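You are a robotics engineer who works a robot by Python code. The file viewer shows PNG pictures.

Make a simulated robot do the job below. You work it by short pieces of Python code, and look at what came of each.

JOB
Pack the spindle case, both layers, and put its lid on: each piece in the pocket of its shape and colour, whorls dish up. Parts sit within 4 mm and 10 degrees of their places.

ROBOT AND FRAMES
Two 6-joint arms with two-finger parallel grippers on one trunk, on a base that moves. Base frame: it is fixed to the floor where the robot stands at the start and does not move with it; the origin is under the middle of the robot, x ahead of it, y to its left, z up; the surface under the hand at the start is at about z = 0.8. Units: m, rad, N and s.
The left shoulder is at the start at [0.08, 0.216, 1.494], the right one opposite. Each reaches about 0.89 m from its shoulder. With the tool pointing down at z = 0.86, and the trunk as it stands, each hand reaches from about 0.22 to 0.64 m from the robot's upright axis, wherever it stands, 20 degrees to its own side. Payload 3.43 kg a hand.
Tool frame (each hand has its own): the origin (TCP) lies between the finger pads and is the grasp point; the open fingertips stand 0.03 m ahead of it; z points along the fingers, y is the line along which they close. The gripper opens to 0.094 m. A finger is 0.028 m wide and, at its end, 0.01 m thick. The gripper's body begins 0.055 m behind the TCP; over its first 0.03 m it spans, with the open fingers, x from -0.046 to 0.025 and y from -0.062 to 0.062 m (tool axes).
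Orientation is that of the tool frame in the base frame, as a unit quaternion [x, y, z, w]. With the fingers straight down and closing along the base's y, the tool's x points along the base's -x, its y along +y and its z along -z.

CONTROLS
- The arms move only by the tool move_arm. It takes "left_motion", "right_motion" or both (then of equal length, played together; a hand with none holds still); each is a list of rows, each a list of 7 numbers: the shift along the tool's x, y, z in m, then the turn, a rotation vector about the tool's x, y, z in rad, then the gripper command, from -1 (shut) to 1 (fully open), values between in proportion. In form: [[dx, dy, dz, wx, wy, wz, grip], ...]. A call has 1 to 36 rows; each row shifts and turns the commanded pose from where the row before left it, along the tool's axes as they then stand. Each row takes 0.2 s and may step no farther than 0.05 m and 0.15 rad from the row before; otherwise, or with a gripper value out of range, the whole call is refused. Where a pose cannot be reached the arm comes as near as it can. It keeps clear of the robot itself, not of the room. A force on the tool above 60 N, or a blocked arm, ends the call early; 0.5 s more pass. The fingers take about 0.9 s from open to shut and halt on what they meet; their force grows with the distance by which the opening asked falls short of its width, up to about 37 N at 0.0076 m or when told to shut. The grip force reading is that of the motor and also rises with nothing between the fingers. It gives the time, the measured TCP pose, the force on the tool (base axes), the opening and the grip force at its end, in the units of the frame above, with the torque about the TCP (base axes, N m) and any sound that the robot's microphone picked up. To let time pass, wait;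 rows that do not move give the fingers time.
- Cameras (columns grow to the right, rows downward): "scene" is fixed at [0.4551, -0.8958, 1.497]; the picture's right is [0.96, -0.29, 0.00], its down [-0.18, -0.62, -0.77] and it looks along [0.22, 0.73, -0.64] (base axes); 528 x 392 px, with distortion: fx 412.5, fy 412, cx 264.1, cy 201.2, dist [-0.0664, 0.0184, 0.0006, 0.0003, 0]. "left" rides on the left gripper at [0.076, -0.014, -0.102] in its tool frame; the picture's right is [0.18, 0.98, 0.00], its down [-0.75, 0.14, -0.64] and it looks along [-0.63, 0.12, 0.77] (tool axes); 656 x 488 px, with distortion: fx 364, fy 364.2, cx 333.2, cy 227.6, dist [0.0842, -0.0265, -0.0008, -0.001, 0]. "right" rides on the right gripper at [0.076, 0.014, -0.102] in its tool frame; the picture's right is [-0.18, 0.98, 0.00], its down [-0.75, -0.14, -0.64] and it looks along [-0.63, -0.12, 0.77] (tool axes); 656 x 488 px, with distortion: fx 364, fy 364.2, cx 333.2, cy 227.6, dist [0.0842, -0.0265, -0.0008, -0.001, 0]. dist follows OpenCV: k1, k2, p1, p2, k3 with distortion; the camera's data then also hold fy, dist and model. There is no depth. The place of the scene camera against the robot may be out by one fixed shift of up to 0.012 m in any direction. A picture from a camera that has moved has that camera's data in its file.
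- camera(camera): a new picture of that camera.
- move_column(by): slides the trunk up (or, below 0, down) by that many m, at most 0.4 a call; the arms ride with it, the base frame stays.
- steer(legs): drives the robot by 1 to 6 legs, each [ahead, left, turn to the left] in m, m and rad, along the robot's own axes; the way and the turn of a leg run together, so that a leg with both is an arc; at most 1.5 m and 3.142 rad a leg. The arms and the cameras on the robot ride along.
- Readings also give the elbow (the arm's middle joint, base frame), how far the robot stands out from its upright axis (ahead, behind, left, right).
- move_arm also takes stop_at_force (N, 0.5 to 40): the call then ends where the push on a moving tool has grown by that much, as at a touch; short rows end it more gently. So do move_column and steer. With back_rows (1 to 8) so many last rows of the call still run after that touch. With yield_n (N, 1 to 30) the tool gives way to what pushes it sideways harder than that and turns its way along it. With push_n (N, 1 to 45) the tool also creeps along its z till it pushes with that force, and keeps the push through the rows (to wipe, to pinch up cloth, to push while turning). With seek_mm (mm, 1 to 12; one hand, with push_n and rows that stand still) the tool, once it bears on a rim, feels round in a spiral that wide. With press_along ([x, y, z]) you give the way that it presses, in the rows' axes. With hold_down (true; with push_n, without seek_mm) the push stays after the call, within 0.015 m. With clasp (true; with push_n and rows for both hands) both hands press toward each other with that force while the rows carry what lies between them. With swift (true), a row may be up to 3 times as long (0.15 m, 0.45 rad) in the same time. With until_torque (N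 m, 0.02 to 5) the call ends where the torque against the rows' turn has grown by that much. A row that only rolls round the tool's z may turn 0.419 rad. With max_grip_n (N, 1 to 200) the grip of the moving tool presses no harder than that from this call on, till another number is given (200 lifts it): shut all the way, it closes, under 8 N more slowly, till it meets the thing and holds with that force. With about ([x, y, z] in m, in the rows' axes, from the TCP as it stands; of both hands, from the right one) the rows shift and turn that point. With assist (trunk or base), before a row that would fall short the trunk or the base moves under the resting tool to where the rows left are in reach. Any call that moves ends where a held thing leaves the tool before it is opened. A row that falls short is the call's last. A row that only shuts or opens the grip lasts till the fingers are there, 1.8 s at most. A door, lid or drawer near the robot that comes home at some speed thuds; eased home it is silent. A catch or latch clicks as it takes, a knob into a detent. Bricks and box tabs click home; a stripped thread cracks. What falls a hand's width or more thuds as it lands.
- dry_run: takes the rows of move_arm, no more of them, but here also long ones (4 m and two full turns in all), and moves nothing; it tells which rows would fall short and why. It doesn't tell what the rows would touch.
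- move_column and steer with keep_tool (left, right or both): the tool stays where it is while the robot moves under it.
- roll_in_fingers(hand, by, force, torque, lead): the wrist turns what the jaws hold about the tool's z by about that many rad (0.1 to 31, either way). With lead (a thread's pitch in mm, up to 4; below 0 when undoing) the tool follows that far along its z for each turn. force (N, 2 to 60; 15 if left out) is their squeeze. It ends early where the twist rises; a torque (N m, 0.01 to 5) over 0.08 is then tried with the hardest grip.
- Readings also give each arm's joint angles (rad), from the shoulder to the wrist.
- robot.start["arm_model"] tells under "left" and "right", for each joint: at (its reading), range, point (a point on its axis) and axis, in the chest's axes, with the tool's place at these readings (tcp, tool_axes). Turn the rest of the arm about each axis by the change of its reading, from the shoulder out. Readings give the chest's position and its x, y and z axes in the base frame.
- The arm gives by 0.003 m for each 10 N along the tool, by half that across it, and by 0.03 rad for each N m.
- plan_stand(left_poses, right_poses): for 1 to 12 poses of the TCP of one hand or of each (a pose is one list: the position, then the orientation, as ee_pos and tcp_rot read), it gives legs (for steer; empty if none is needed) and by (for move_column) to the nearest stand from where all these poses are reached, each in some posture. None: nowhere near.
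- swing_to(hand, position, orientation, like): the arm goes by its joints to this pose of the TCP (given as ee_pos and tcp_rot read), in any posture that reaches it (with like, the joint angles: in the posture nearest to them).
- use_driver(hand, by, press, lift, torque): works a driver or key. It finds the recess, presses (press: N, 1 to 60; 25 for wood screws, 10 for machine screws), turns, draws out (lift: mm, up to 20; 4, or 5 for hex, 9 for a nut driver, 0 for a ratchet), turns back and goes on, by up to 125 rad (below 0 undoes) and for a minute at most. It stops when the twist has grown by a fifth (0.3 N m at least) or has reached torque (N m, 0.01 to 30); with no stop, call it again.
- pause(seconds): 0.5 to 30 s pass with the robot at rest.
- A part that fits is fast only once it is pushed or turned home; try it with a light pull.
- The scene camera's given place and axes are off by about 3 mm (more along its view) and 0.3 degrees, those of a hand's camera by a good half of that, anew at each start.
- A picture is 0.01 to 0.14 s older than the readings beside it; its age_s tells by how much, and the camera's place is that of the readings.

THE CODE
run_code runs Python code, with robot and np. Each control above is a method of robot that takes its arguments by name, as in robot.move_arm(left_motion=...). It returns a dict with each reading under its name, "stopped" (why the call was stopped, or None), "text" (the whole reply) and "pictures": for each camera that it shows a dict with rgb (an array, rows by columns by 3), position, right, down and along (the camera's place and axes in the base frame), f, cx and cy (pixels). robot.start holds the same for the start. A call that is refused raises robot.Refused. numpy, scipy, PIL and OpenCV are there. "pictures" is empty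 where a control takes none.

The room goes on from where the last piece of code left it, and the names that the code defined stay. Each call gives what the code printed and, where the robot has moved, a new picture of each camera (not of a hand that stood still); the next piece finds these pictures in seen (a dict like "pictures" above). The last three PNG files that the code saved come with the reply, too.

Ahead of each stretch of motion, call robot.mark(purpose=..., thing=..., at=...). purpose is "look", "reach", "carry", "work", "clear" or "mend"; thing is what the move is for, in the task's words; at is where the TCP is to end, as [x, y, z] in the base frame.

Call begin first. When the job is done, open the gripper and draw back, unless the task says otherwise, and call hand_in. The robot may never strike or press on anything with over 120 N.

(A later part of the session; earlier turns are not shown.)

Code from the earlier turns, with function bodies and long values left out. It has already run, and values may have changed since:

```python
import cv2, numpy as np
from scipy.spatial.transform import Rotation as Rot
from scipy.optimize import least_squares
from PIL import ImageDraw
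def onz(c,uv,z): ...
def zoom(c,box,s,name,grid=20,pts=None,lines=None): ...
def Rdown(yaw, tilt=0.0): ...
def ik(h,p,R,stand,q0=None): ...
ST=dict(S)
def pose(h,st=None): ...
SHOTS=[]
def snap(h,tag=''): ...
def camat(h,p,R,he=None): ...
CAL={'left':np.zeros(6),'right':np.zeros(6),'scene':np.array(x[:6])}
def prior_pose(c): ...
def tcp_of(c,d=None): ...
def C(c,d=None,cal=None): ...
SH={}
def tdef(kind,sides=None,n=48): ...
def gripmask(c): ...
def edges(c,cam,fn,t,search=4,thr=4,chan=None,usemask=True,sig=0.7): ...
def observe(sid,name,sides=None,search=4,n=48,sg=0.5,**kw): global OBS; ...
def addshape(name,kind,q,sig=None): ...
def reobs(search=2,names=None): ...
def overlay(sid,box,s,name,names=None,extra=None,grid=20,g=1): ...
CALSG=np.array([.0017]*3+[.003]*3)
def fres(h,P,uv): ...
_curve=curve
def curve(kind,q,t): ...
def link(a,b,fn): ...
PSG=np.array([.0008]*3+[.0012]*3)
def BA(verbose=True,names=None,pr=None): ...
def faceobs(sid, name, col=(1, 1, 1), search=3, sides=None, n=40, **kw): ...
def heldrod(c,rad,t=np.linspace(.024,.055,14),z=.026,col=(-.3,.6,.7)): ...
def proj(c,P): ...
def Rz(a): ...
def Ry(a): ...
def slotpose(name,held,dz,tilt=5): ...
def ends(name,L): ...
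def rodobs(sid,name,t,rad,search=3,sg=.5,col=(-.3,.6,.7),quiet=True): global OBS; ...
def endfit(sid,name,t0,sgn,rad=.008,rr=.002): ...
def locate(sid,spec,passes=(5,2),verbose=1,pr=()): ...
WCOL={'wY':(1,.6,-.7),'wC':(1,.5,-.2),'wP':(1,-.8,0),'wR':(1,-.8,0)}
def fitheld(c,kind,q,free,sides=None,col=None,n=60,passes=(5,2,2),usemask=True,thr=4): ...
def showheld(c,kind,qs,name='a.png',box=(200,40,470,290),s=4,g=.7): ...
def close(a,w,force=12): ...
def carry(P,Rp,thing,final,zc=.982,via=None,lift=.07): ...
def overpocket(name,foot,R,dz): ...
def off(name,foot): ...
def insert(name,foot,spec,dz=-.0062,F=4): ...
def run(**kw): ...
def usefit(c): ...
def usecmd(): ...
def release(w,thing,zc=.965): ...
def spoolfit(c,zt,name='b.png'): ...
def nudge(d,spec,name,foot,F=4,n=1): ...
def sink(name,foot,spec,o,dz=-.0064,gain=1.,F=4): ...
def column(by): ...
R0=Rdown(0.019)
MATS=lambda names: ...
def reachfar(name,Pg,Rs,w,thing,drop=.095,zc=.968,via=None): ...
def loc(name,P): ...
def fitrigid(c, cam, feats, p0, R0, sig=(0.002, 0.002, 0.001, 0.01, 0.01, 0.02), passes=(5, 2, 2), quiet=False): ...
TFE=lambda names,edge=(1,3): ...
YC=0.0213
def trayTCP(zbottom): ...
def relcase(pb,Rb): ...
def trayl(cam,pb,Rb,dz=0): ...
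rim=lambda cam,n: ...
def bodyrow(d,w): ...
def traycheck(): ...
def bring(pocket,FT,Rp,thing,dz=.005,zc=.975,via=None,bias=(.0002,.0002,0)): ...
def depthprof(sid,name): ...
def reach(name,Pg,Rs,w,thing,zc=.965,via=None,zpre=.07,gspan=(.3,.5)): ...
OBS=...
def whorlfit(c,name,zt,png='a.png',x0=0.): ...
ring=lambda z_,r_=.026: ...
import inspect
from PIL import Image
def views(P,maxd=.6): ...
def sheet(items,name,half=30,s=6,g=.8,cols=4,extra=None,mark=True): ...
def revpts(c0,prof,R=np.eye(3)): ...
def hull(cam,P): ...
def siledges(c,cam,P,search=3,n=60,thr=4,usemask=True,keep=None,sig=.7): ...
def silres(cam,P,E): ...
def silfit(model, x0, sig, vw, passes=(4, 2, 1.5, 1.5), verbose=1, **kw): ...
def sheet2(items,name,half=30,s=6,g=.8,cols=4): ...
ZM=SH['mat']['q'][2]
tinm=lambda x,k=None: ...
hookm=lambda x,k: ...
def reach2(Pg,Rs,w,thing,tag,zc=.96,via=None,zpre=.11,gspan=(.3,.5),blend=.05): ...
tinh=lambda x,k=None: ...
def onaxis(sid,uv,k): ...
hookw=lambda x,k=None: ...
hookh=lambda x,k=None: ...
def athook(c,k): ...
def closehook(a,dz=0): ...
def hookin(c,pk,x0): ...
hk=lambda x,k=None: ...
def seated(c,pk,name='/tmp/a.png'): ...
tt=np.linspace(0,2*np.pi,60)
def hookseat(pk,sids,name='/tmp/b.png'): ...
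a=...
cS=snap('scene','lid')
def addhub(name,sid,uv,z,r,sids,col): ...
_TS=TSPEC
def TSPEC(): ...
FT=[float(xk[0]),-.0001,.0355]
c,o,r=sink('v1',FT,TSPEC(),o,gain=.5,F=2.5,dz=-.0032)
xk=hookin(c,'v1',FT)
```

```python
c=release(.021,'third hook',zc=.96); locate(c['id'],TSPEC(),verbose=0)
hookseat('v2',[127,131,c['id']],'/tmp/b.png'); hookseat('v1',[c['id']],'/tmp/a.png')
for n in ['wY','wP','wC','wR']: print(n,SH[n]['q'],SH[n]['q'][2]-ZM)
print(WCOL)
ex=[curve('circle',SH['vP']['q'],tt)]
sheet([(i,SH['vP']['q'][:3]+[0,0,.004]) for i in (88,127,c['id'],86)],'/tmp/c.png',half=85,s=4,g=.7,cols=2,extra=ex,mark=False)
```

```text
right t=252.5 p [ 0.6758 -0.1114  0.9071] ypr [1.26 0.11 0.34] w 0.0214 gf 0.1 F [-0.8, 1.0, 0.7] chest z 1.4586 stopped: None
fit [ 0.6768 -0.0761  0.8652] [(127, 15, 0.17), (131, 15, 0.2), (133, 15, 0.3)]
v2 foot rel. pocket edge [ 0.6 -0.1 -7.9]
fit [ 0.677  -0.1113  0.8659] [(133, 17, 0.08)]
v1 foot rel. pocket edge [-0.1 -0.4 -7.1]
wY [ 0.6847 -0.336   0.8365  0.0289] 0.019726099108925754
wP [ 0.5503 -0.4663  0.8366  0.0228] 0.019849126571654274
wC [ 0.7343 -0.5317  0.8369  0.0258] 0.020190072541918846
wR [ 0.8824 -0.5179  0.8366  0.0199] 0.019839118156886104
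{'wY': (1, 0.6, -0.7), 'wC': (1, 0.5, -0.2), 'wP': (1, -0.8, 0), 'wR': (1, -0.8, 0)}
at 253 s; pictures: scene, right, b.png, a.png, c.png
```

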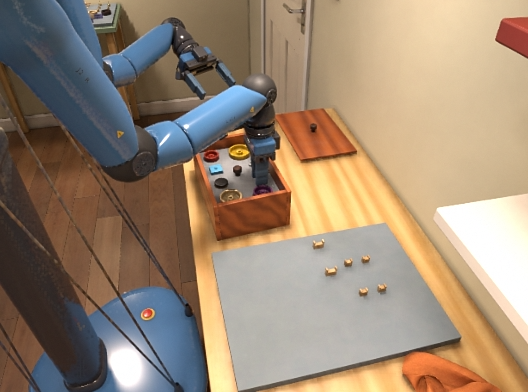

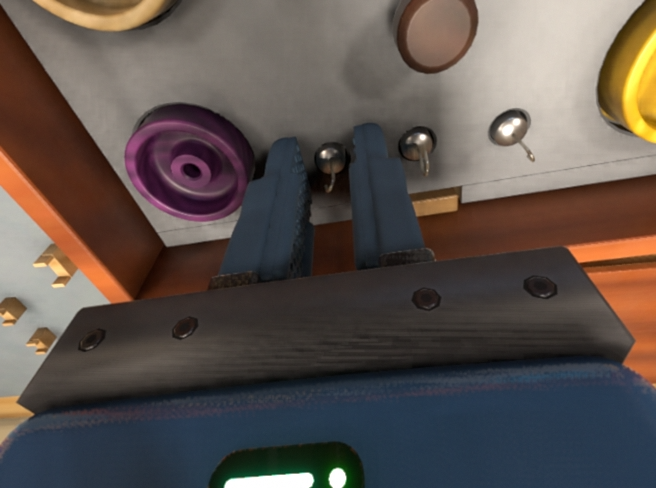

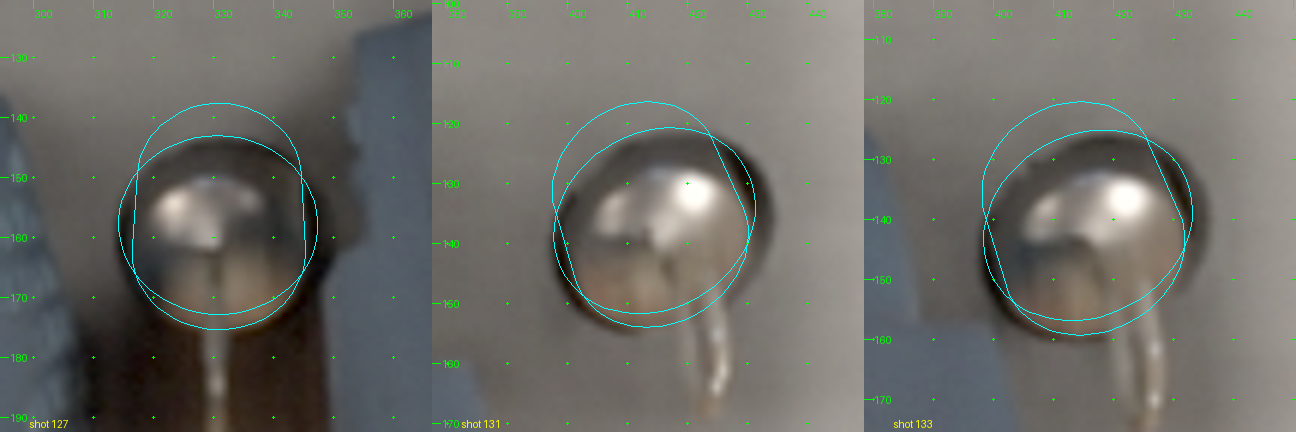

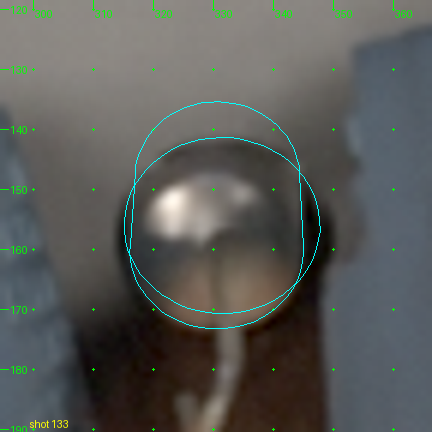

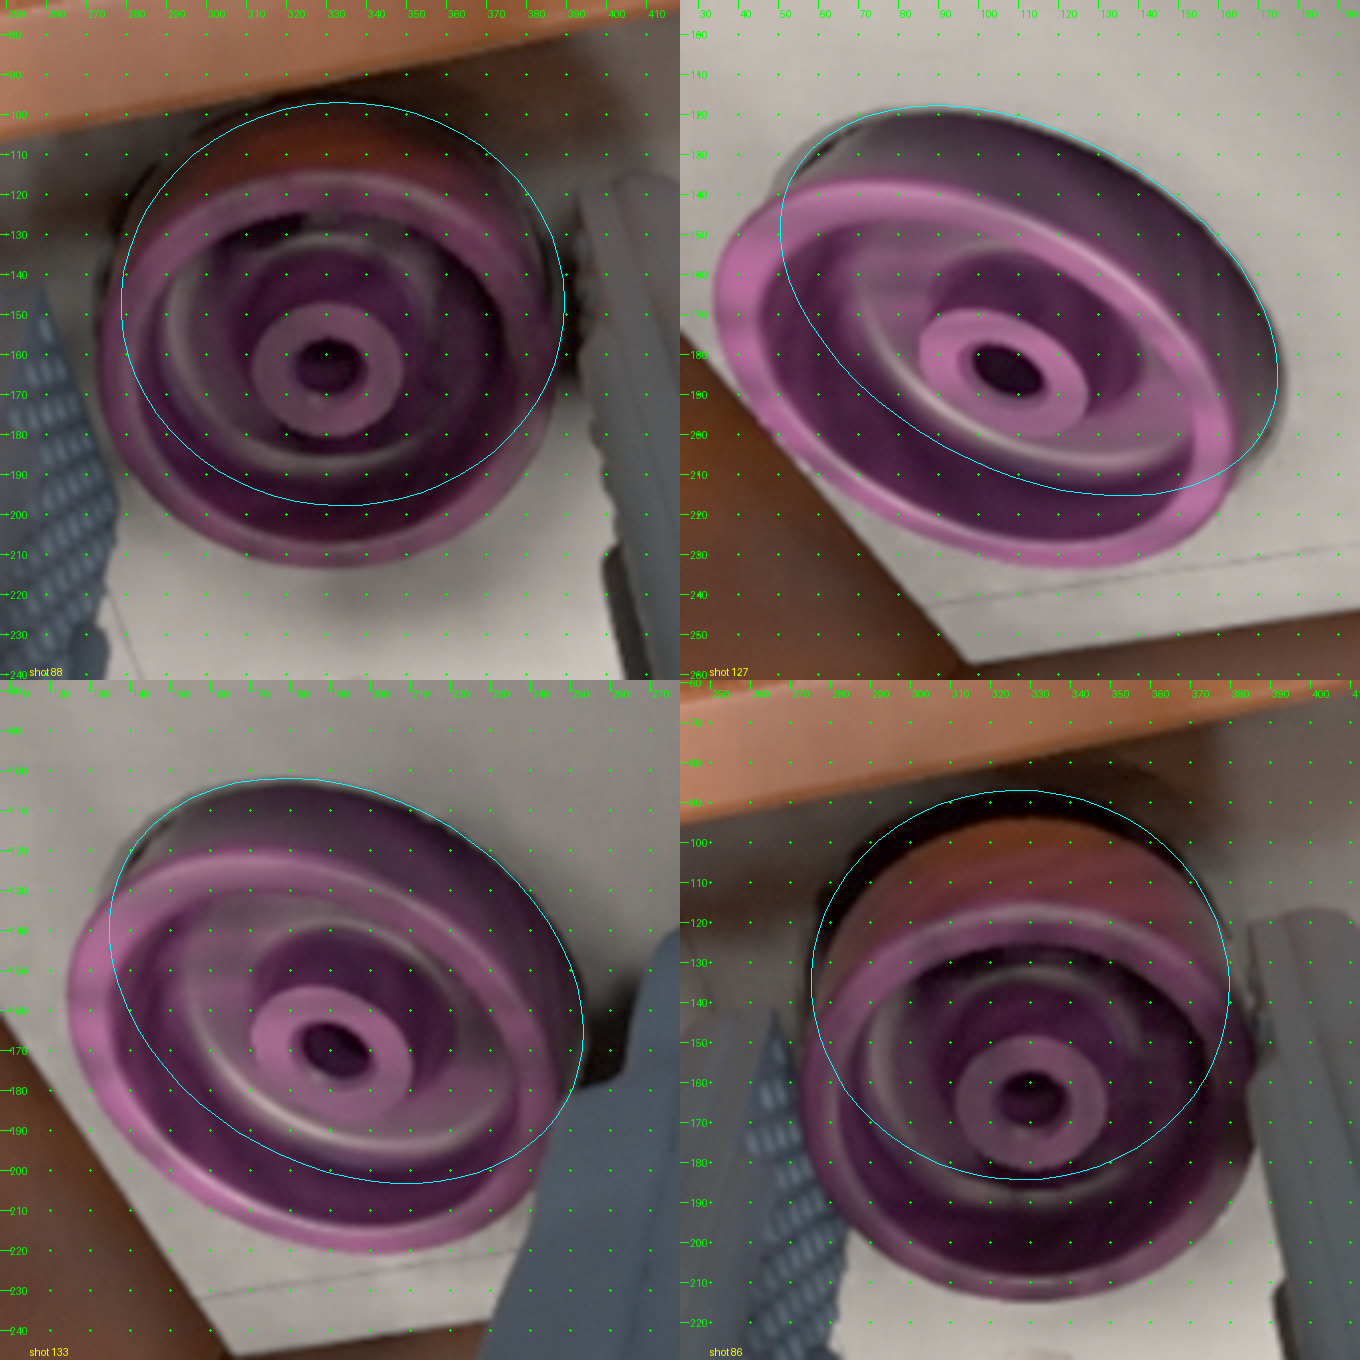

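```python
def ringfit(P0,r,sids,col=None,passes=(4,2,1.5),n=50,label=''):
    def pts(x,t): return x[:3]+np.c_[x[5]*np.cos(t),x[5]*np.sin(t),0*t]@Rot.from_rotvec([x[3],x[4],0]).as_matrix().T
    x=np.r_[P0,0,0,r]; x0=x.copy(); t_=np.linspace(0,2*np.pi,n,endpoint=False)
    for s in passes:
        E=[]
        for i in sids:
            cam=C(i); ch=None
            if col is not None:
                t0=np.array([.5]); u=proj(cam,pts(x,t0))[0]; tg=proj(cam,pts(x,t0+1e-3))[0]-u
                ch=-np.sign(np.array([tg[1],-tg[0]])@(u-proj(cam,x[:3])))*np.array(col)/np.linalg.norm(col)/1.7
            E.append((cam,edges(SHOTS[i],cam,lambda t:pts(x,t),t_,s,2,chan=ch)))
        f=lambda x:np.concatenate([((proj(cam,pts(x,e[:,0]))-e[:,1:3])*e[:,3:5]).sum(1) for cam,e in E if len(e)]+[(x-x0)/np.array([.004,.004,.004,.2,.2,.0005])*.5])
        o=least_squares(f,x,loss='soft_l1',f_scale=.4,x_scale=[1e-3]*3+[.02,.02,1e-3]); x=o.x
    print(label,'centre',x[:3],'lean deg',np.degrees(x[3:5]).round(1),'r',x[5].round(4),'res',np.median(np.abs(o.fun)).round(2),[len(e) for _,e in E]); return x,pts(x,tt)
ex=[]
for w,v,sids in (('wP','vP',[88,117,120,125,127,131,133]),('wY','vY',[83,107,117,120,125,127]),('wC','vC',[94,107,108,112,113]),('wR','vR',[103,107,112,113])):
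    q=SH[v]['q']; x,P=ringfit([q[0],q[1],.885],SH[w]['q'][3],sids,WCOL[w],label=w); print('    rel pocket',((x[:3]-q[:3])*1e3).round(1)); ex.append(P)
overlay(113,(0,40,656,300),2,'/tmp/a.png',names=[],extra=ex,g=.8)
overlay(127,(0,0,656,260),2,'/tmp/b.png',names=[],extra=ex,g=.8)
print([(s['id'],s['tag']) for s in SHOTS[99:]])
```

```text
wP centre [ 0.6693 -0.1664  0.8861] lean deg [-0.3 -0.7] r 0.0225 res 0.28 [3, 31, 28, 50, 50, 42, 37]
    rel pocket [ 0.2  0.7 13.6]
wY centre [0.6588 0.0173 0.8853] lean deg [-0.2 -0.1] r 0.0289 res 0.32 [46, 18, 48, 49, 30, 28]
    rel pocket [-0.2  0.4 11.9]
wC centre [ 0.5929 -0.1639  0.8861] lean deg [-0.5  0.3] r 0.0257 res 0.2 [40, 33, 32, 41, 35]
    rel pocket [-0.5  0.9 13. ]
wR centre [0.5827 0.0199 0.885 ] lean deg [-0.1  0.2] r 0.0197 res 0.23 [13, 24, 49, 50]
    rel pocket [ 0.7 -0.2 12. ]
[(99, 'chk'), (100, 'chk'), (101, 'chk'), (102, 'nudge'), (103, 'in vR'), (104, 'released'), (105, 'at tin'), (106, 'closed'), (107, 'pre vK'), (108, 'in vK'), (109, 'released'), (110, 'at sq'), (111, 'closed'), (112, 'pre vS'), (113, 'in vS'), (114, 'released'), (115, 'at h2'), (116, 'closed'), (117, 'pre v3'), (118, 'in v3'), (119, 'in v3'), (120, 'released'), (121, 'over h3'), (122, 'at h3'), (123, 'lid side'), (124, 'closed'), (125, 'pre v2'), (126, 'in v2'), (127, 'released'), (128, 'at h1'), (129, 'lid'), (130, 'closed'), (131, 'pre v1'), (132, 'in v1'), (133, 'released')]
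at 253 s; pictures: a.png, b.png
```

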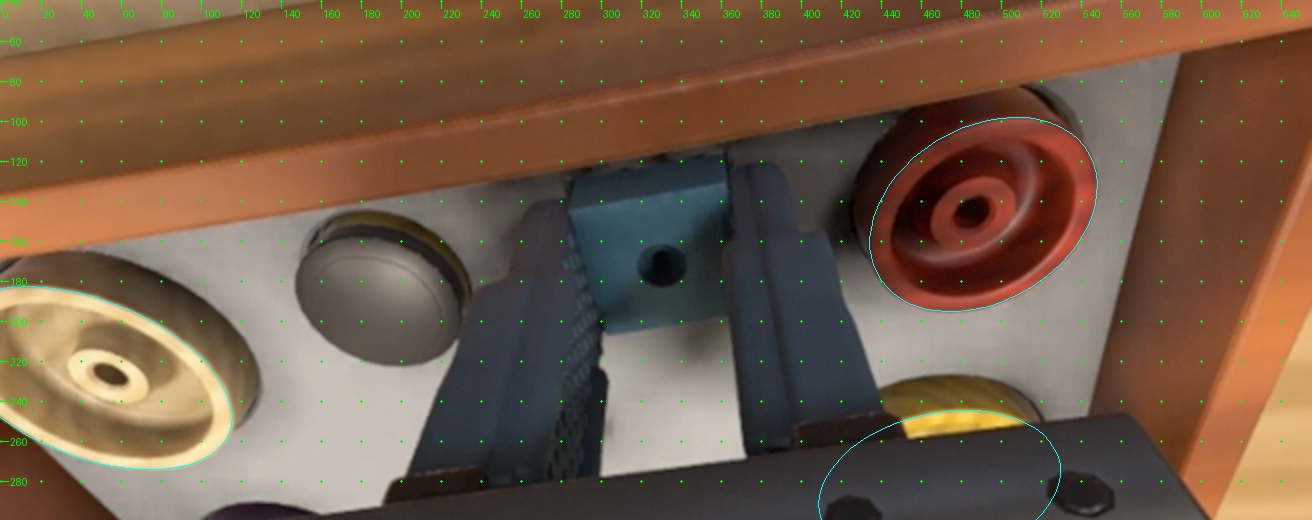

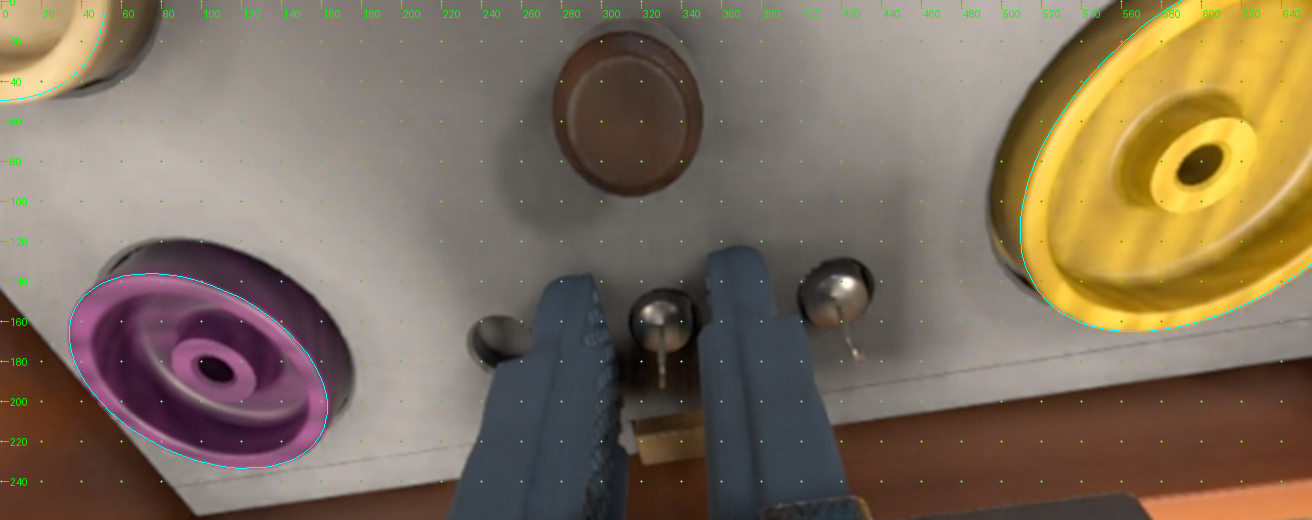

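```python
cam=C(129); cor=[(273.7,114.3),(322.5,107.8),(356.3,150.5),(300.6,159.2)]
for z in (.81,.815,.82):
    Pc=np.array([onz(cam,u,z) for u in cor]); print(z,Pc[:,:2].round(4).tolist(),np.linalg.norm(Pc-np.roll(Pc,1,0),axis=1).round(4))
Pc=np.array([onz(cam,u,.816) for u in cor]); ctr=Pc.mean(0); d=(Pc[1]+Pc[2]-Pc[0]-Pc[3]); print(ctr,np.arctan2(d[1],d[0]))
addshape('lid','rect',[ctr[0],ctr[1],.816,np.arctan2(d[1],d[0]),.179,.279],[.02,.02,.01,.2,.003,.003])
for P in list(Pc)+[ctr+[0,0,.025]]: print(P,[(v[0],v[3]) for v in views(P,.9) if v[0]>60])
```

```text
0.81 [[0.8501, 0.3096], [1.0287, 0.3062], [1.02, 0.0257], [0.8431, 0.03]] [0.2797 0.1787 0.2807 0.177 ]
0.815 [[0.8472, 0.3009], [1.0245, 0.2974], [1.0159, 0.019], [0.8403, 0.0233]] [0.2777 0.1774 0.2786 0.1757]
0.82 [[0.8443, 0.2921], [1.0204, 0.2887], [1.0118, 0.0122], [0.8374, 0.0166]] [0.2756 0.176  0.2766 0.1744]
[0.9313 0.1586 0.816 ] -0.022012096961601727
[0.8466 0.2991 0.816 ] []
[1.0237 0.2957 0.816 ] []
[1.0151 0.0176 0.816 ] [(73, [557.0, 45.0]), (100, [557.0, 44.0]), (123, [542.0, 99.0])]
[0.8397 0.0219 0.816 ] [(71, [112.0, 221.0]), (74, [112.0, 222.0]), (76, [81.0, 262.0]), (78, [81.0, 263.0]), (81, [39.0, 148.0]), (82, [24.0, 156.0]), (83, [26.0, 156.0]), (98, [601.0, 273.0]), (101, [601.0, 272.0]), (102, [595.0, 270.0]), (103, [602.0, 281.0]), (104, [604.0, 282.0]), (117, [437.0, 283.0]), (118, [440.0, 286.0]), (119, [443.0, 291.0]), (120, [443.0, 291.0]), (123, [447.0, 59.0]), (125, [484.0, 280.0]), (126, [488.0, 287.0]), (127, [489.0, 287.0]), (131, [534.0, 274.0]), (132, [537.0, 280.0]), (133, [538.0, 279.0])]
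[0.9313 0.1586 0.841 ] []
at 253 s; pictures: none, as the robot has not moved
```

```python
SH['lid']['q'][2]=.812; Pc=np.array([onz(cam,u,.812) for u in cor]); SH['lid']['q'][:2]=Pc.mean(0)[:2]
ims=[]
def multi(items,name,names,s=3,g=.7,extra=None):
    ims=[]
    for sid,box in items:
        overlay(sid,box,s,'/tmp/_t.bmp',names=names,g=g,extra=extra); im=Image.open('/tmp/_t.bmp').copy(); ImageDraw.Draw(im).text((30,im.size[1]-14),'shot %d'%sid,fill=(255,255,0)); ims.append(im)
    w=max(i.size[0] for i in ims); h=max(i.size[1] for i in ims); out=Image.new('RGB',(2*w,h*(-(-len(ims)//2))))
    for i,im in enumerate(ims): out.paste(im,((i%2)*w,(i//2)*h))
    out.save(name)
multi([(74,(0,140,220,340)),(81,(0,60,220,260)),(125,(436,200,656,400)),(123,(436,0,656,200))],'/tmp/a.png',['lid'])
multi([(100,(436,0,656,200)),(2,(250,230,470,430)),(7,(436,0,656,200)),(129,(200,60,420,260))],'/tmp/b.png',['lid'])
print(CAL['left']*1e3,CAL['right']*1e3, [(s['id'],s['tag'],[o['name'] for o in OBS if o['sid']==s['id']]) for s in SHOTS if s['hand']=='left'])
```

```text
[-0.8615 -0.0481  1.3891 -3.1065 -0.7931 -0.8714] [-0.9544  1.5594 -1.4176  1.6037 -1.3226  2.1981] [(2, 'start', ['rimO', 'rimO', 'slot2', 'slot2', 'slot2', 'slot2', 'slotO', 'slotO', 'slotP', 'slotP', 'pkB', 'pkR', 'pkW', 'pkT', 'slot2', 'slotO', 'slotP', 'rimO', 'rimI']), (3, 'shelf', []), (7, 'after column', []), (73, '', []), (100, 'chk', []), (123, 'lid side', [])]
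at 253 s; pictures: a.png, b.png
```

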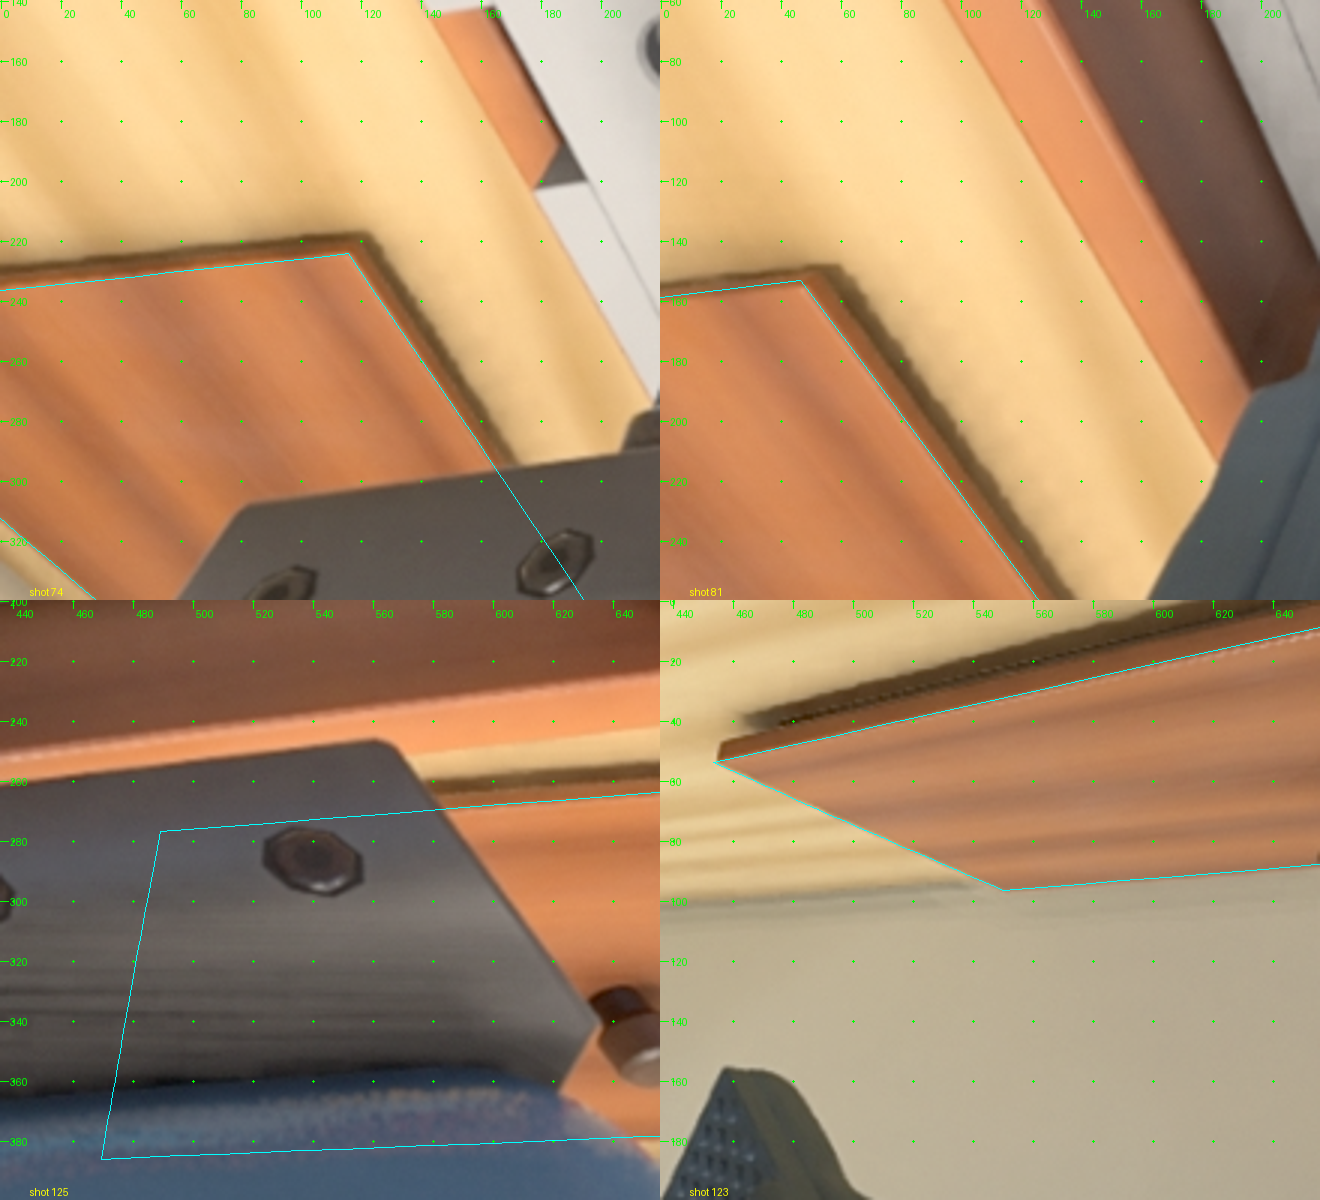

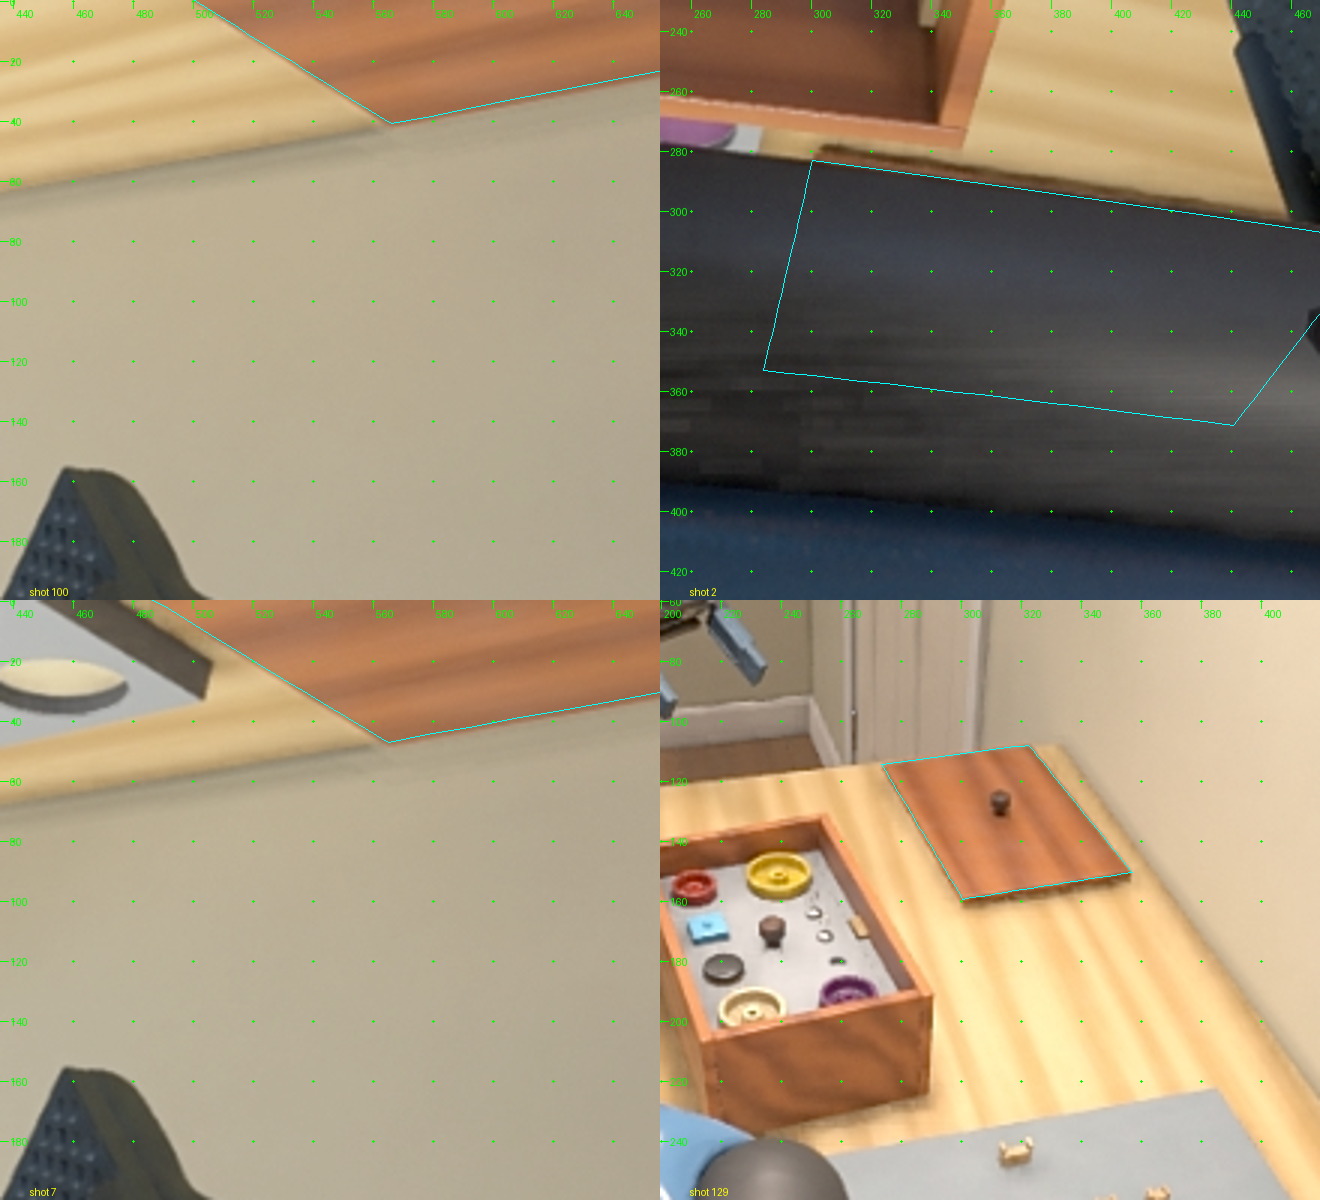

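```python
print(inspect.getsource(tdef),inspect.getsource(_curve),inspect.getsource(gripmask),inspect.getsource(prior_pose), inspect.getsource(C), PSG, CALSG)
for s_ in (2,1.5):
    observe(129,'lid',None,s_,n=120)
    for i in (7,100,123): observe(i,'lid',None,s_,n=160,usemask=False)
    for i in (100,123): observe(i,'rimO',None,s_+1,n=160); 
    observe(100,'rimI',None,s_+1,n=160)
    for i in (74,76,81,82): faceobs(i,'lid',col=(1,1,1),search=s_,n=160,thr=2)
    BA(0)
BA(1,pr=['lid']); print(CAL['left']*1e3)
multi([(74,(0,140,220,340)),(81,(0,60,220,260)),(129,(200,60,420,260)),(123,(436,0,656,200))],'/tmp/a.png',['lid'])
multi([(100,(60,0,400,160)),(123,(30,0,370,160))],'/tmp/b.png',['rimO','rimI'],s=2)
```

```text
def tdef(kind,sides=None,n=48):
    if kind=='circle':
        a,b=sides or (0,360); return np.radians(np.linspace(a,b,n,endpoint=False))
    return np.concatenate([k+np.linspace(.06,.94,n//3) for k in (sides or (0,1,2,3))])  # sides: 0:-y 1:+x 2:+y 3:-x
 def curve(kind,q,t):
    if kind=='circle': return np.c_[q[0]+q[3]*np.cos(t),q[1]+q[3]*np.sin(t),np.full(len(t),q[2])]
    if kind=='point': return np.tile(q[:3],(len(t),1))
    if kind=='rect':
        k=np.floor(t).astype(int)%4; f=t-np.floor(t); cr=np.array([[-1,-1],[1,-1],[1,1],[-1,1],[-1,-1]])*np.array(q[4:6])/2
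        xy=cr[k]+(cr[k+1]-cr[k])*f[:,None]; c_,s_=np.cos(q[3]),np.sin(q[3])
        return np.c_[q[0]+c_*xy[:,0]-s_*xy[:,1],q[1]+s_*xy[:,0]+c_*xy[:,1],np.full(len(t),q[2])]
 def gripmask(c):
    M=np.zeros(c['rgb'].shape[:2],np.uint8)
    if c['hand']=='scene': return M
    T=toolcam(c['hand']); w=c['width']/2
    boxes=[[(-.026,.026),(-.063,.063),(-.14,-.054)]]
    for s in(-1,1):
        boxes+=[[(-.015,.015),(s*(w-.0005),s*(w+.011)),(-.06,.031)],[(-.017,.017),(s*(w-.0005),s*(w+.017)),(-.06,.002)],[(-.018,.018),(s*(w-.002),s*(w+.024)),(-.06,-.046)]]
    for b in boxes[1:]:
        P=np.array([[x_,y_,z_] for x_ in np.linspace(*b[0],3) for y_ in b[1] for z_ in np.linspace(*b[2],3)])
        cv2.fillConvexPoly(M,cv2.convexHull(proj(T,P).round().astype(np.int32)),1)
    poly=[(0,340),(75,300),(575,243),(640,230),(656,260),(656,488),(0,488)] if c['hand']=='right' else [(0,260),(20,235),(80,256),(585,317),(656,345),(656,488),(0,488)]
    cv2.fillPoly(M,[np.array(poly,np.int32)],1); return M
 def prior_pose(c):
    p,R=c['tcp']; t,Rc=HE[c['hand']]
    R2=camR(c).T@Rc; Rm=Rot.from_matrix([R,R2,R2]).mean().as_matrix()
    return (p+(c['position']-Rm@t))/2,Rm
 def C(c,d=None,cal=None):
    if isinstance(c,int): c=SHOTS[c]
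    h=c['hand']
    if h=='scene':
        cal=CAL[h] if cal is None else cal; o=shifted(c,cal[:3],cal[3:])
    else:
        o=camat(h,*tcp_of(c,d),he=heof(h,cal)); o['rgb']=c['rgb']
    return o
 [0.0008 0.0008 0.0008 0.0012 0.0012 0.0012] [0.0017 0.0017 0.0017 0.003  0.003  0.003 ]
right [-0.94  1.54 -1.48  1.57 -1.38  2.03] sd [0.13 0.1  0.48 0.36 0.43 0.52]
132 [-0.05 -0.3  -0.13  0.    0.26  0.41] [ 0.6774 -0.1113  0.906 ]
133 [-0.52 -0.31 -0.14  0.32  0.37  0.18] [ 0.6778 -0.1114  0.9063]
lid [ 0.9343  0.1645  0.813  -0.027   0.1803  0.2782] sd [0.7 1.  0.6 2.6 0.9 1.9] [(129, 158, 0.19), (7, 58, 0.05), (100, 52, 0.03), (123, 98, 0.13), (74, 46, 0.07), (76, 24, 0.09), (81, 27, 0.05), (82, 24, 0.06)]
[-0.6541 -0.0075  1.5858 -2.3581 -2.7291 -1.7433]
at 253 s; pictures: a.png, b.png
```

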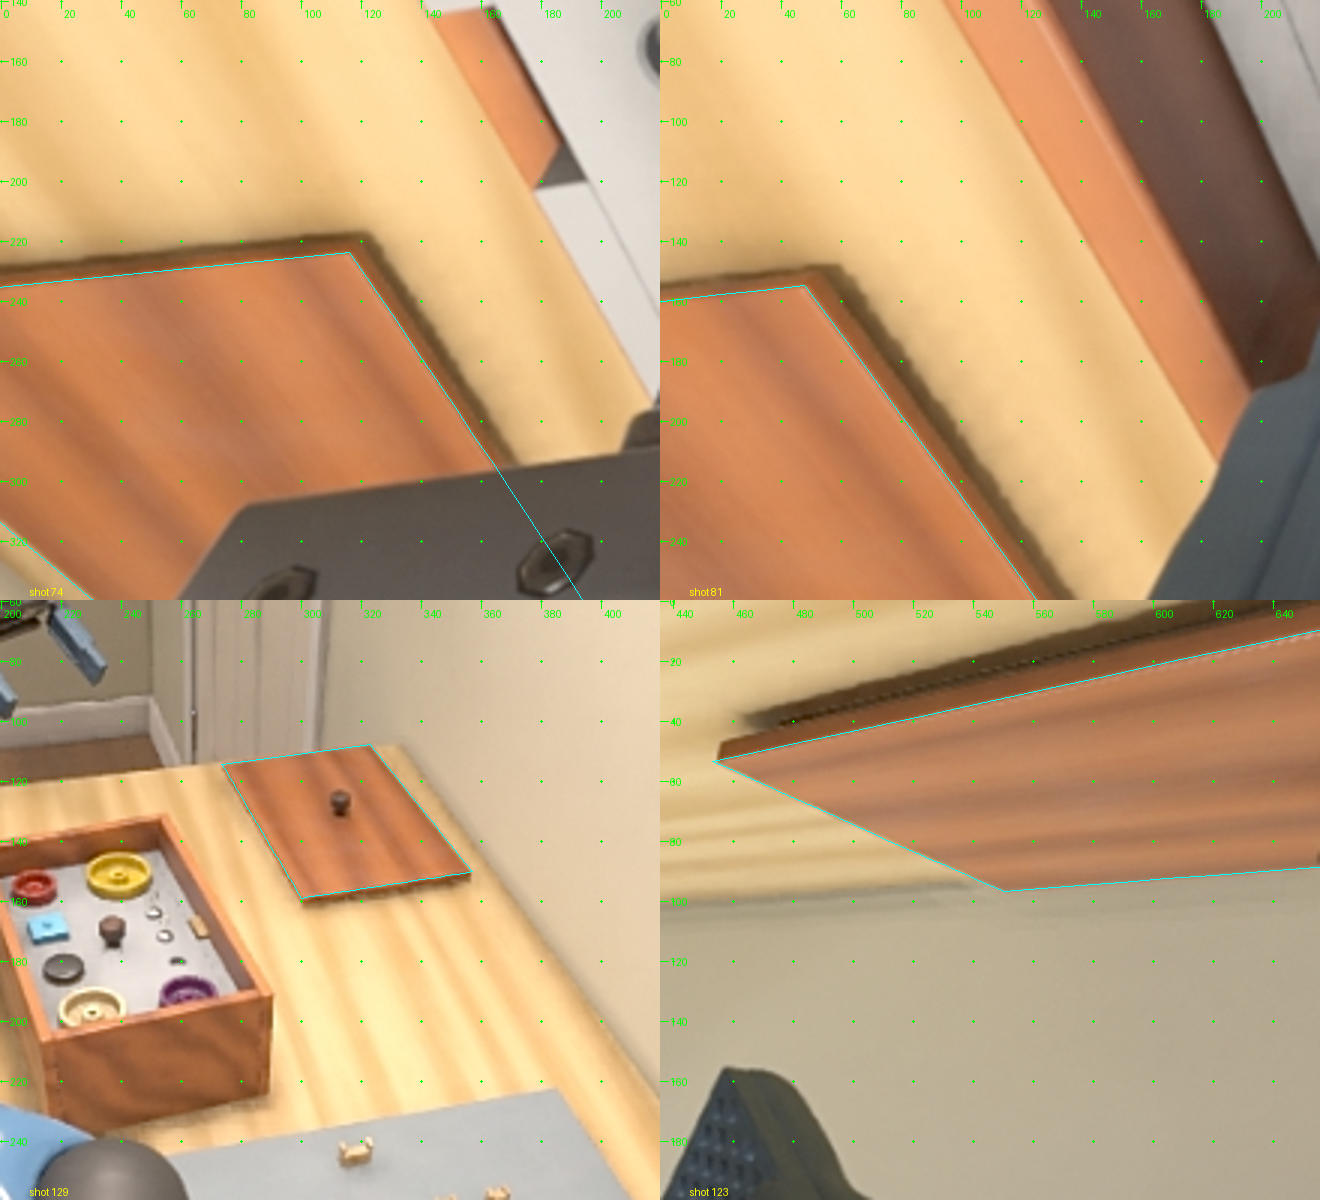

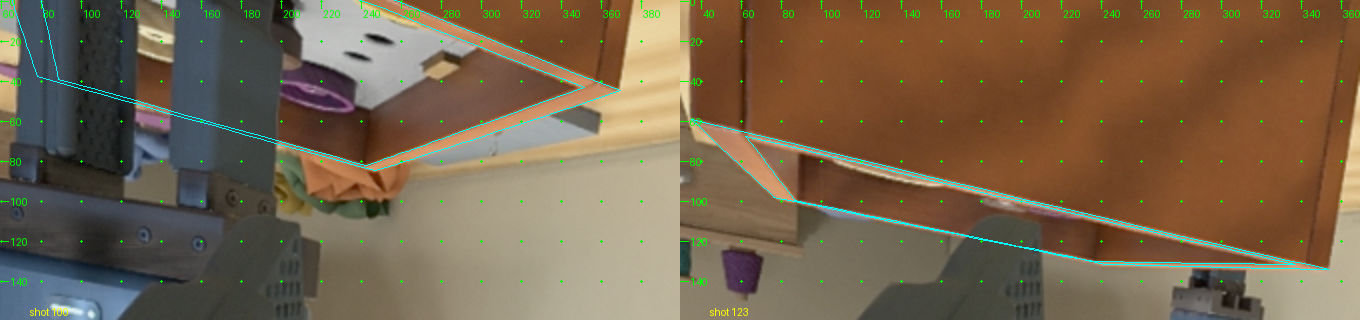

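```python
# tray knob profile
kn=lambda x,k=None:revpts([x[0],x[1],x[2]],[(x[3]*.86,-x[4]),(x[3],-x[4]+.002),(x[3],-.002),(x[3]*.8,0)])
vw=[(SHOTS[i],C(i),None) for i in (117,120,125,127,133)]
xkn=silfit(kn,[.6314,-.074,.899,.011,.011],[.002,.002,.003,.001,.003],vw,usemask=False)
sheet2([(c_,cam,kn(xkn),[]) for c_,cam,_ in vw[:4]],'/tmp/a.png',half=55,s=5,cols=2,g=.7)
L=SH['lid']['q']; xl=np.r_[L[:2],L[2]+.025,xkn[3:]]
vw=[(SHOTS[i],C(i),None) for i in (129,125,117)]
sheet2([(c_,cam,kn(xl),[]) for c_,cam,_ in vw],'/tmp/b.png',half=25,s=8,cols=3,g=.7)
for tilt in (0,10,15,20,25):
    for zc in (1.4587,1.40,1.36,1.32,1.28,1.24):
        q_,e,pts=ik('left',[L[0],L[1],.85],Rdown(0,np.radians(tilt)),(0.221,-0.1217,0.001,zc)); print(tilt,zc,round(e*1e3,1),q_.round(2))
```

```text
fit [ 0.6314 -0.0738  0.8985  0.0108  0.0132] [(117, 59, 0.45), (120, 58, 0.19), (125, 50, 0.16), (127, 52, 0.63), (133, 37, 0.36)]
0 1.4587 61.9 [ 0.11  0.89  0.    0.22 -0.   -1.01 -0.11]
0 1.4 35.4 [ 0.11  0.96  0.    0.22 -0.   -1.12 -0.11]
0 1.36 19.5 [ 0.11  1.02  0.    0.22 -0.   -1.2  -0.11]
0 1.32 5.5 [ 0.11  1.07  0.    0.22 -0.   -1.28 -0.11]
0 1.28 0.0 [ 0.11  0.99  0.    0.52 -0.   -1.51 -0.11]
0 1.24 0.0 [ 0.11  0.96  0.    0.7  -0.   -1.66 -0.11]
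10 1.4587 38.7 [ 0.12  0.86  0.    0.22  0.03 -0.85 -0.13]
10 1.4 10.4 [ 0.12  0.94  0.    0.22  0.02 -0.97 -0.13]
10 1.36 0.0 [ 0.12  0.86  0.    0.51  0.02 -1.2  -0.12]
10 1.32 0.0 [ 0.12  0.8   0.    0.76  0.02 -1.38 -0.12]
10 1.28 0.0 [ 0.12  0.79  0.    0.91  0.02 -1.52 -0.12]
10 1.24 0.0 [ 0.12  0.8   0.    1.01  0.02 -1.63 -0.11]
15 1.4587 28.3 [ 0.12  0.85  0.    0.22  0.04 -0.77 -0.15]
15 1.4 0.0 [ 0.12  0.87  0.    0.34  0.04 -0.95 -0.14]
15 1.36 0.0 [ 0.12  0.75  0.    0.72  0.03 -1.2  -0.13]
15 1.32 0.0 [ 0.12  0.72  0.    0.9   0.03 -1.35 -0.12]
15 1.28 0.0 [ 0.12  0.72  0.    1.02  0.03 -1.48 -0.12]
15 1.24 0.0 [ 0.12  0.73  0.    1.12  0.03 -1.59 -0.12]
20 1.4587 18.9 [ 0.12  0.83  0.    0.22  0.06 -0.68 -0.17]
20 1.4 0.0 [ 0.12  0.73  0.    0.61  0.05 -0.99 -0.14]
20 1.36 0.0 [ 0.12  0.67  0.    0.85  0.05 -1.17 -0.13]
20 1.32 0.0 [ 0.12  0.65  0.    1.    0.04 -1.31 -0.13]
20 1.28 0.0 [ 0.12  0.65  0.    1.12  0.04 -1.43 -0.12]
20 1.24 0.0 [ 0.12  0.67  0.    1.21  0.04 -1.54 -0.12]
25 1.4587 10.6 [ 0.13  0.81  0.    0.22  0.09 -0.59 -0.19]
25 1.4 0.0 [ 0.13  0.64  0.    0.74  0.07 -0.95 -0.15]
25 1.36 0.0 [ 0.13  0.6   0.    0.94  0.06 -1.11 -0.14]
25 1.32 0.0 [ 0.13  0.59  0.    1.09  0.06 -1.24 -0.13]
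25 1.28 0.0 [ 0.13  0.59  0.    1.2   0.06 -1.36 -0.13]
25 1.24 0.0 [ 0.13  0.62  0.    1.29  0.05 -1.47 -0.12]
at 253 s; pictures: a.png, b.png
```

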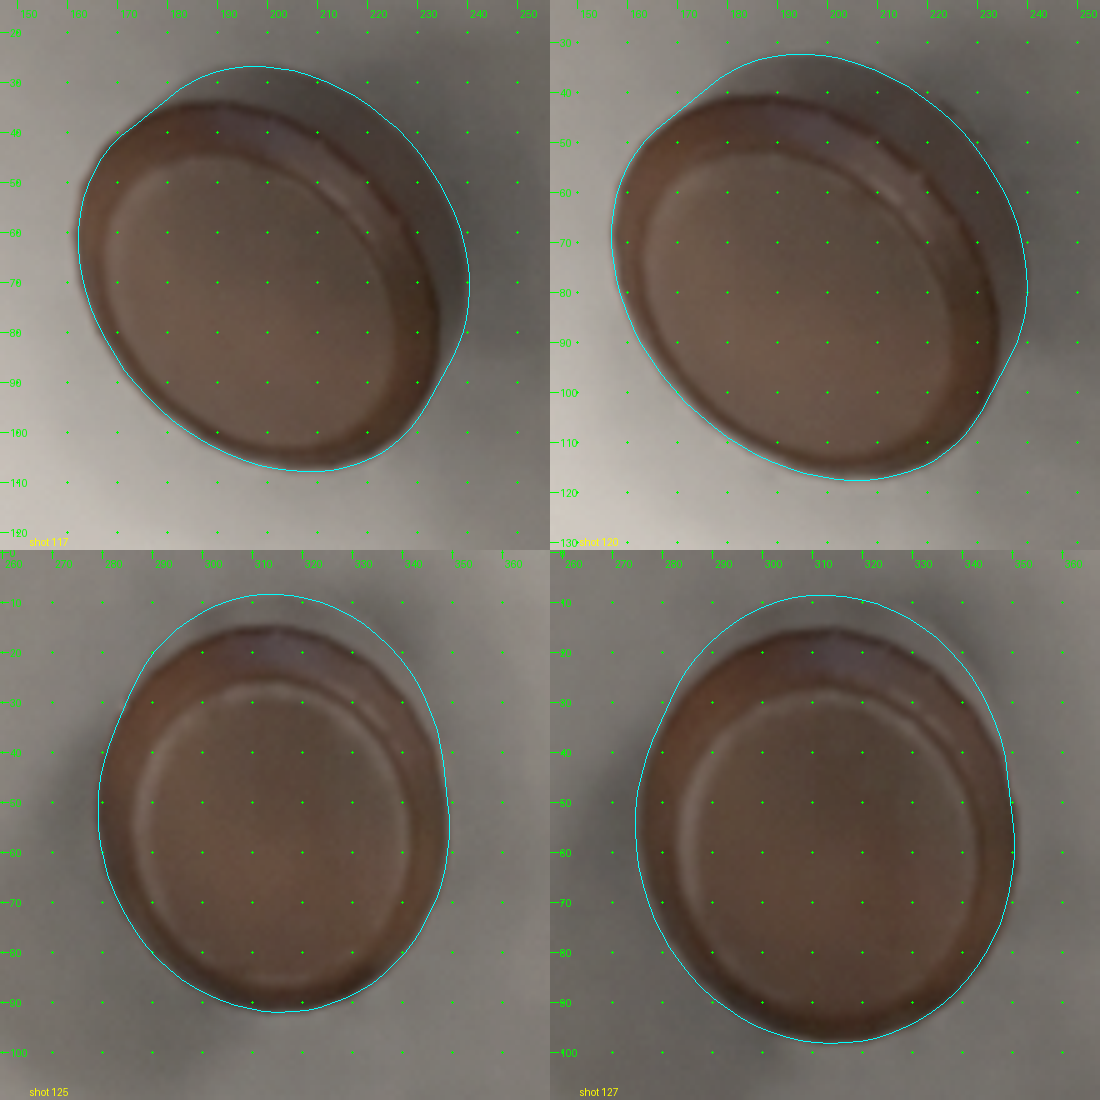

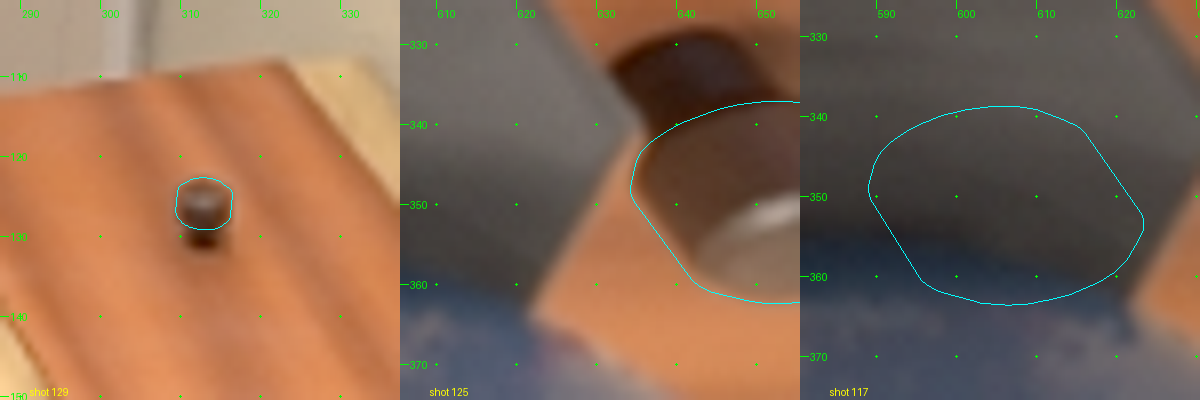

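```python
L=SH['lid']['q'].copy(); TL=np.radians(20); RL=Rdown(L[3],TL); KH=np.array([L[0],L[1],L[2]+.019]); GZ=.019
PgL=KH-RL@[0,0,GZ]; DROP=.09; print(PgL)
RPk=Rdown(np.radians(82),np.radians(52)); PPk=np.array([.61,-.385,.975+DROP])
stand=(0.221,-0.1217,0.001,1.4586); stand2=(0.221,-0.1217,0.001,1.4586-DROP)
print('right park',ik('right',PPk,RPk,stand,ST['right_joint angles']))
RLp=Rdown(YC,TL); Pset=np.array([.6309,-.0745,.9077+.006+.019])-RLp@[0,0,GZ]
for P_,R_ in ((PgL,RL),(PgL+[0,0,.125],RL),(Pset+[0,0,.03],RLp),(Pset,RLp)):
    q_,e,pts=ik('left',P_,R_,stand2); print(P_,round(e*1e3,1),q_.round(2),pts.round(2).tolist())
pl,Rl=tcp_of(SHOTS[100]); print(pl,pose('left')[0],Rot.from_matrix(Rl@pose('left')[1].T).as_rotvec())
# what the parked right camera will see
cam=camat('right',PPk-[0,0,DROP],RPk); print(cam['position'],proj(cam,curve('rect',SH['rimO']['q'],np.arange(4.))).round(0),proj(cam,curve('rect',L,np.arange(4.))).round(0))
cam=camat('left',Pset,RLp); print(cam['position'],proj(cam,curve('rect',SH['rimO']['q']+[0,0,.006,0,0,0],np.arange(0,4.,.5))).round(0))
```

```text
[0.9278 0.1647 0.8499]
right park (array([ 0.5717, -0.0435,  0.    ,  1.9587,  0.9951, -1.9971, -1.5408]), np.float64(0.05122832765569376), array([[ 0.3008, -0.3371,  1.5607],
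       [ 0.3009, -0.3371,  1.4588],
       [ 0.297 , -0.3346,  1.3503],
       [ 0.3189, -0.3486,  1.0951],
       [ 0.4099, -0.407 ,  1.0946],
       [ 0.5809, -0.5168,  1.1676],
       [ 0.5967, -0.4635,  1.1252]]))
[0.9278 0.1647 0.8499] 0.0 [ 0.13  0.65  0.    0.86  0.06 -1.16 -0.17] [[0.3, 0.09, 1.47], [0.3, 0.09, 1.37], [0.37, 0.1, 1.28], [0.55, 0.13, 1.1], [0.64, 0.14, 1.06], [0.86, 0.17, 1.04], [0.88, 0.17, 0.98]]
[0.9278 0.1647 0.9749] 0.0 [ 0.13  0.65  0.    1.24  0.05 -1.55 -0.15] [[0.3, 0.09, 1.47], [0.3, 0.09, 1.37], [0.37, 0.1, 1.28], [0.55, 0.13, 1.1], [0.65, 0.14, 1.1], [0.86, 0.17, 1.17], [0.88, 0.17, 1.1]]
[ 0.6244 -0.0746  0.9806] 0.0 [-0.59 -0.01  0.    2.25 -0.21 -1.94  0.51] [[0.3, 0.09, 1.47], [0.3, 0.09, 1.37], [0.3, 0.09, 1.26], [0.33, 0.08, 1.01], [0.41, 0.02, 1.04], [0.55, -0.08, 1.17], [0.58, -0.08, 1.11]]
[ 0.6244 -0.0746  0.9506] 0.0 [-0.59 -0.05  0.    2.19 -0.21 -1.84  0.53] [[0.3, 0.09, 1.47], [0.3, 0.09, 1.37], [0.3, 0.1, 1.26], [0.31, 0.08, 1.0], [0.4, 0.03, 1.03], [0.55, -0.08, 1.14], [0.58, -0.08, 1.08]]
[0.6291 0.1903 1.0082] [0.6299 0.1895 1.0063] [ 0.0003  0.0002 -0.0035]
[ 0.5784 -0.509   0.9779] [[464. 103.]
 [249. 150.]
 [334. 174.]
 [450. 153.]] [[244. 125.]
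 [145. 145.]
 [230. 164.]
 [300. 151.]]
[ 0.5184 -0.0909  1.0204] [[-410. -378.]
 [ -56.   72.]
 [  63.  209.]
 [ 310.  243.]
 [ 519.  272.]
 [ 644.  194.]
 [ 942.   -4.]
 [ 418. -174.]]
at 253 s; pictures: none, as the robot has not moved
```

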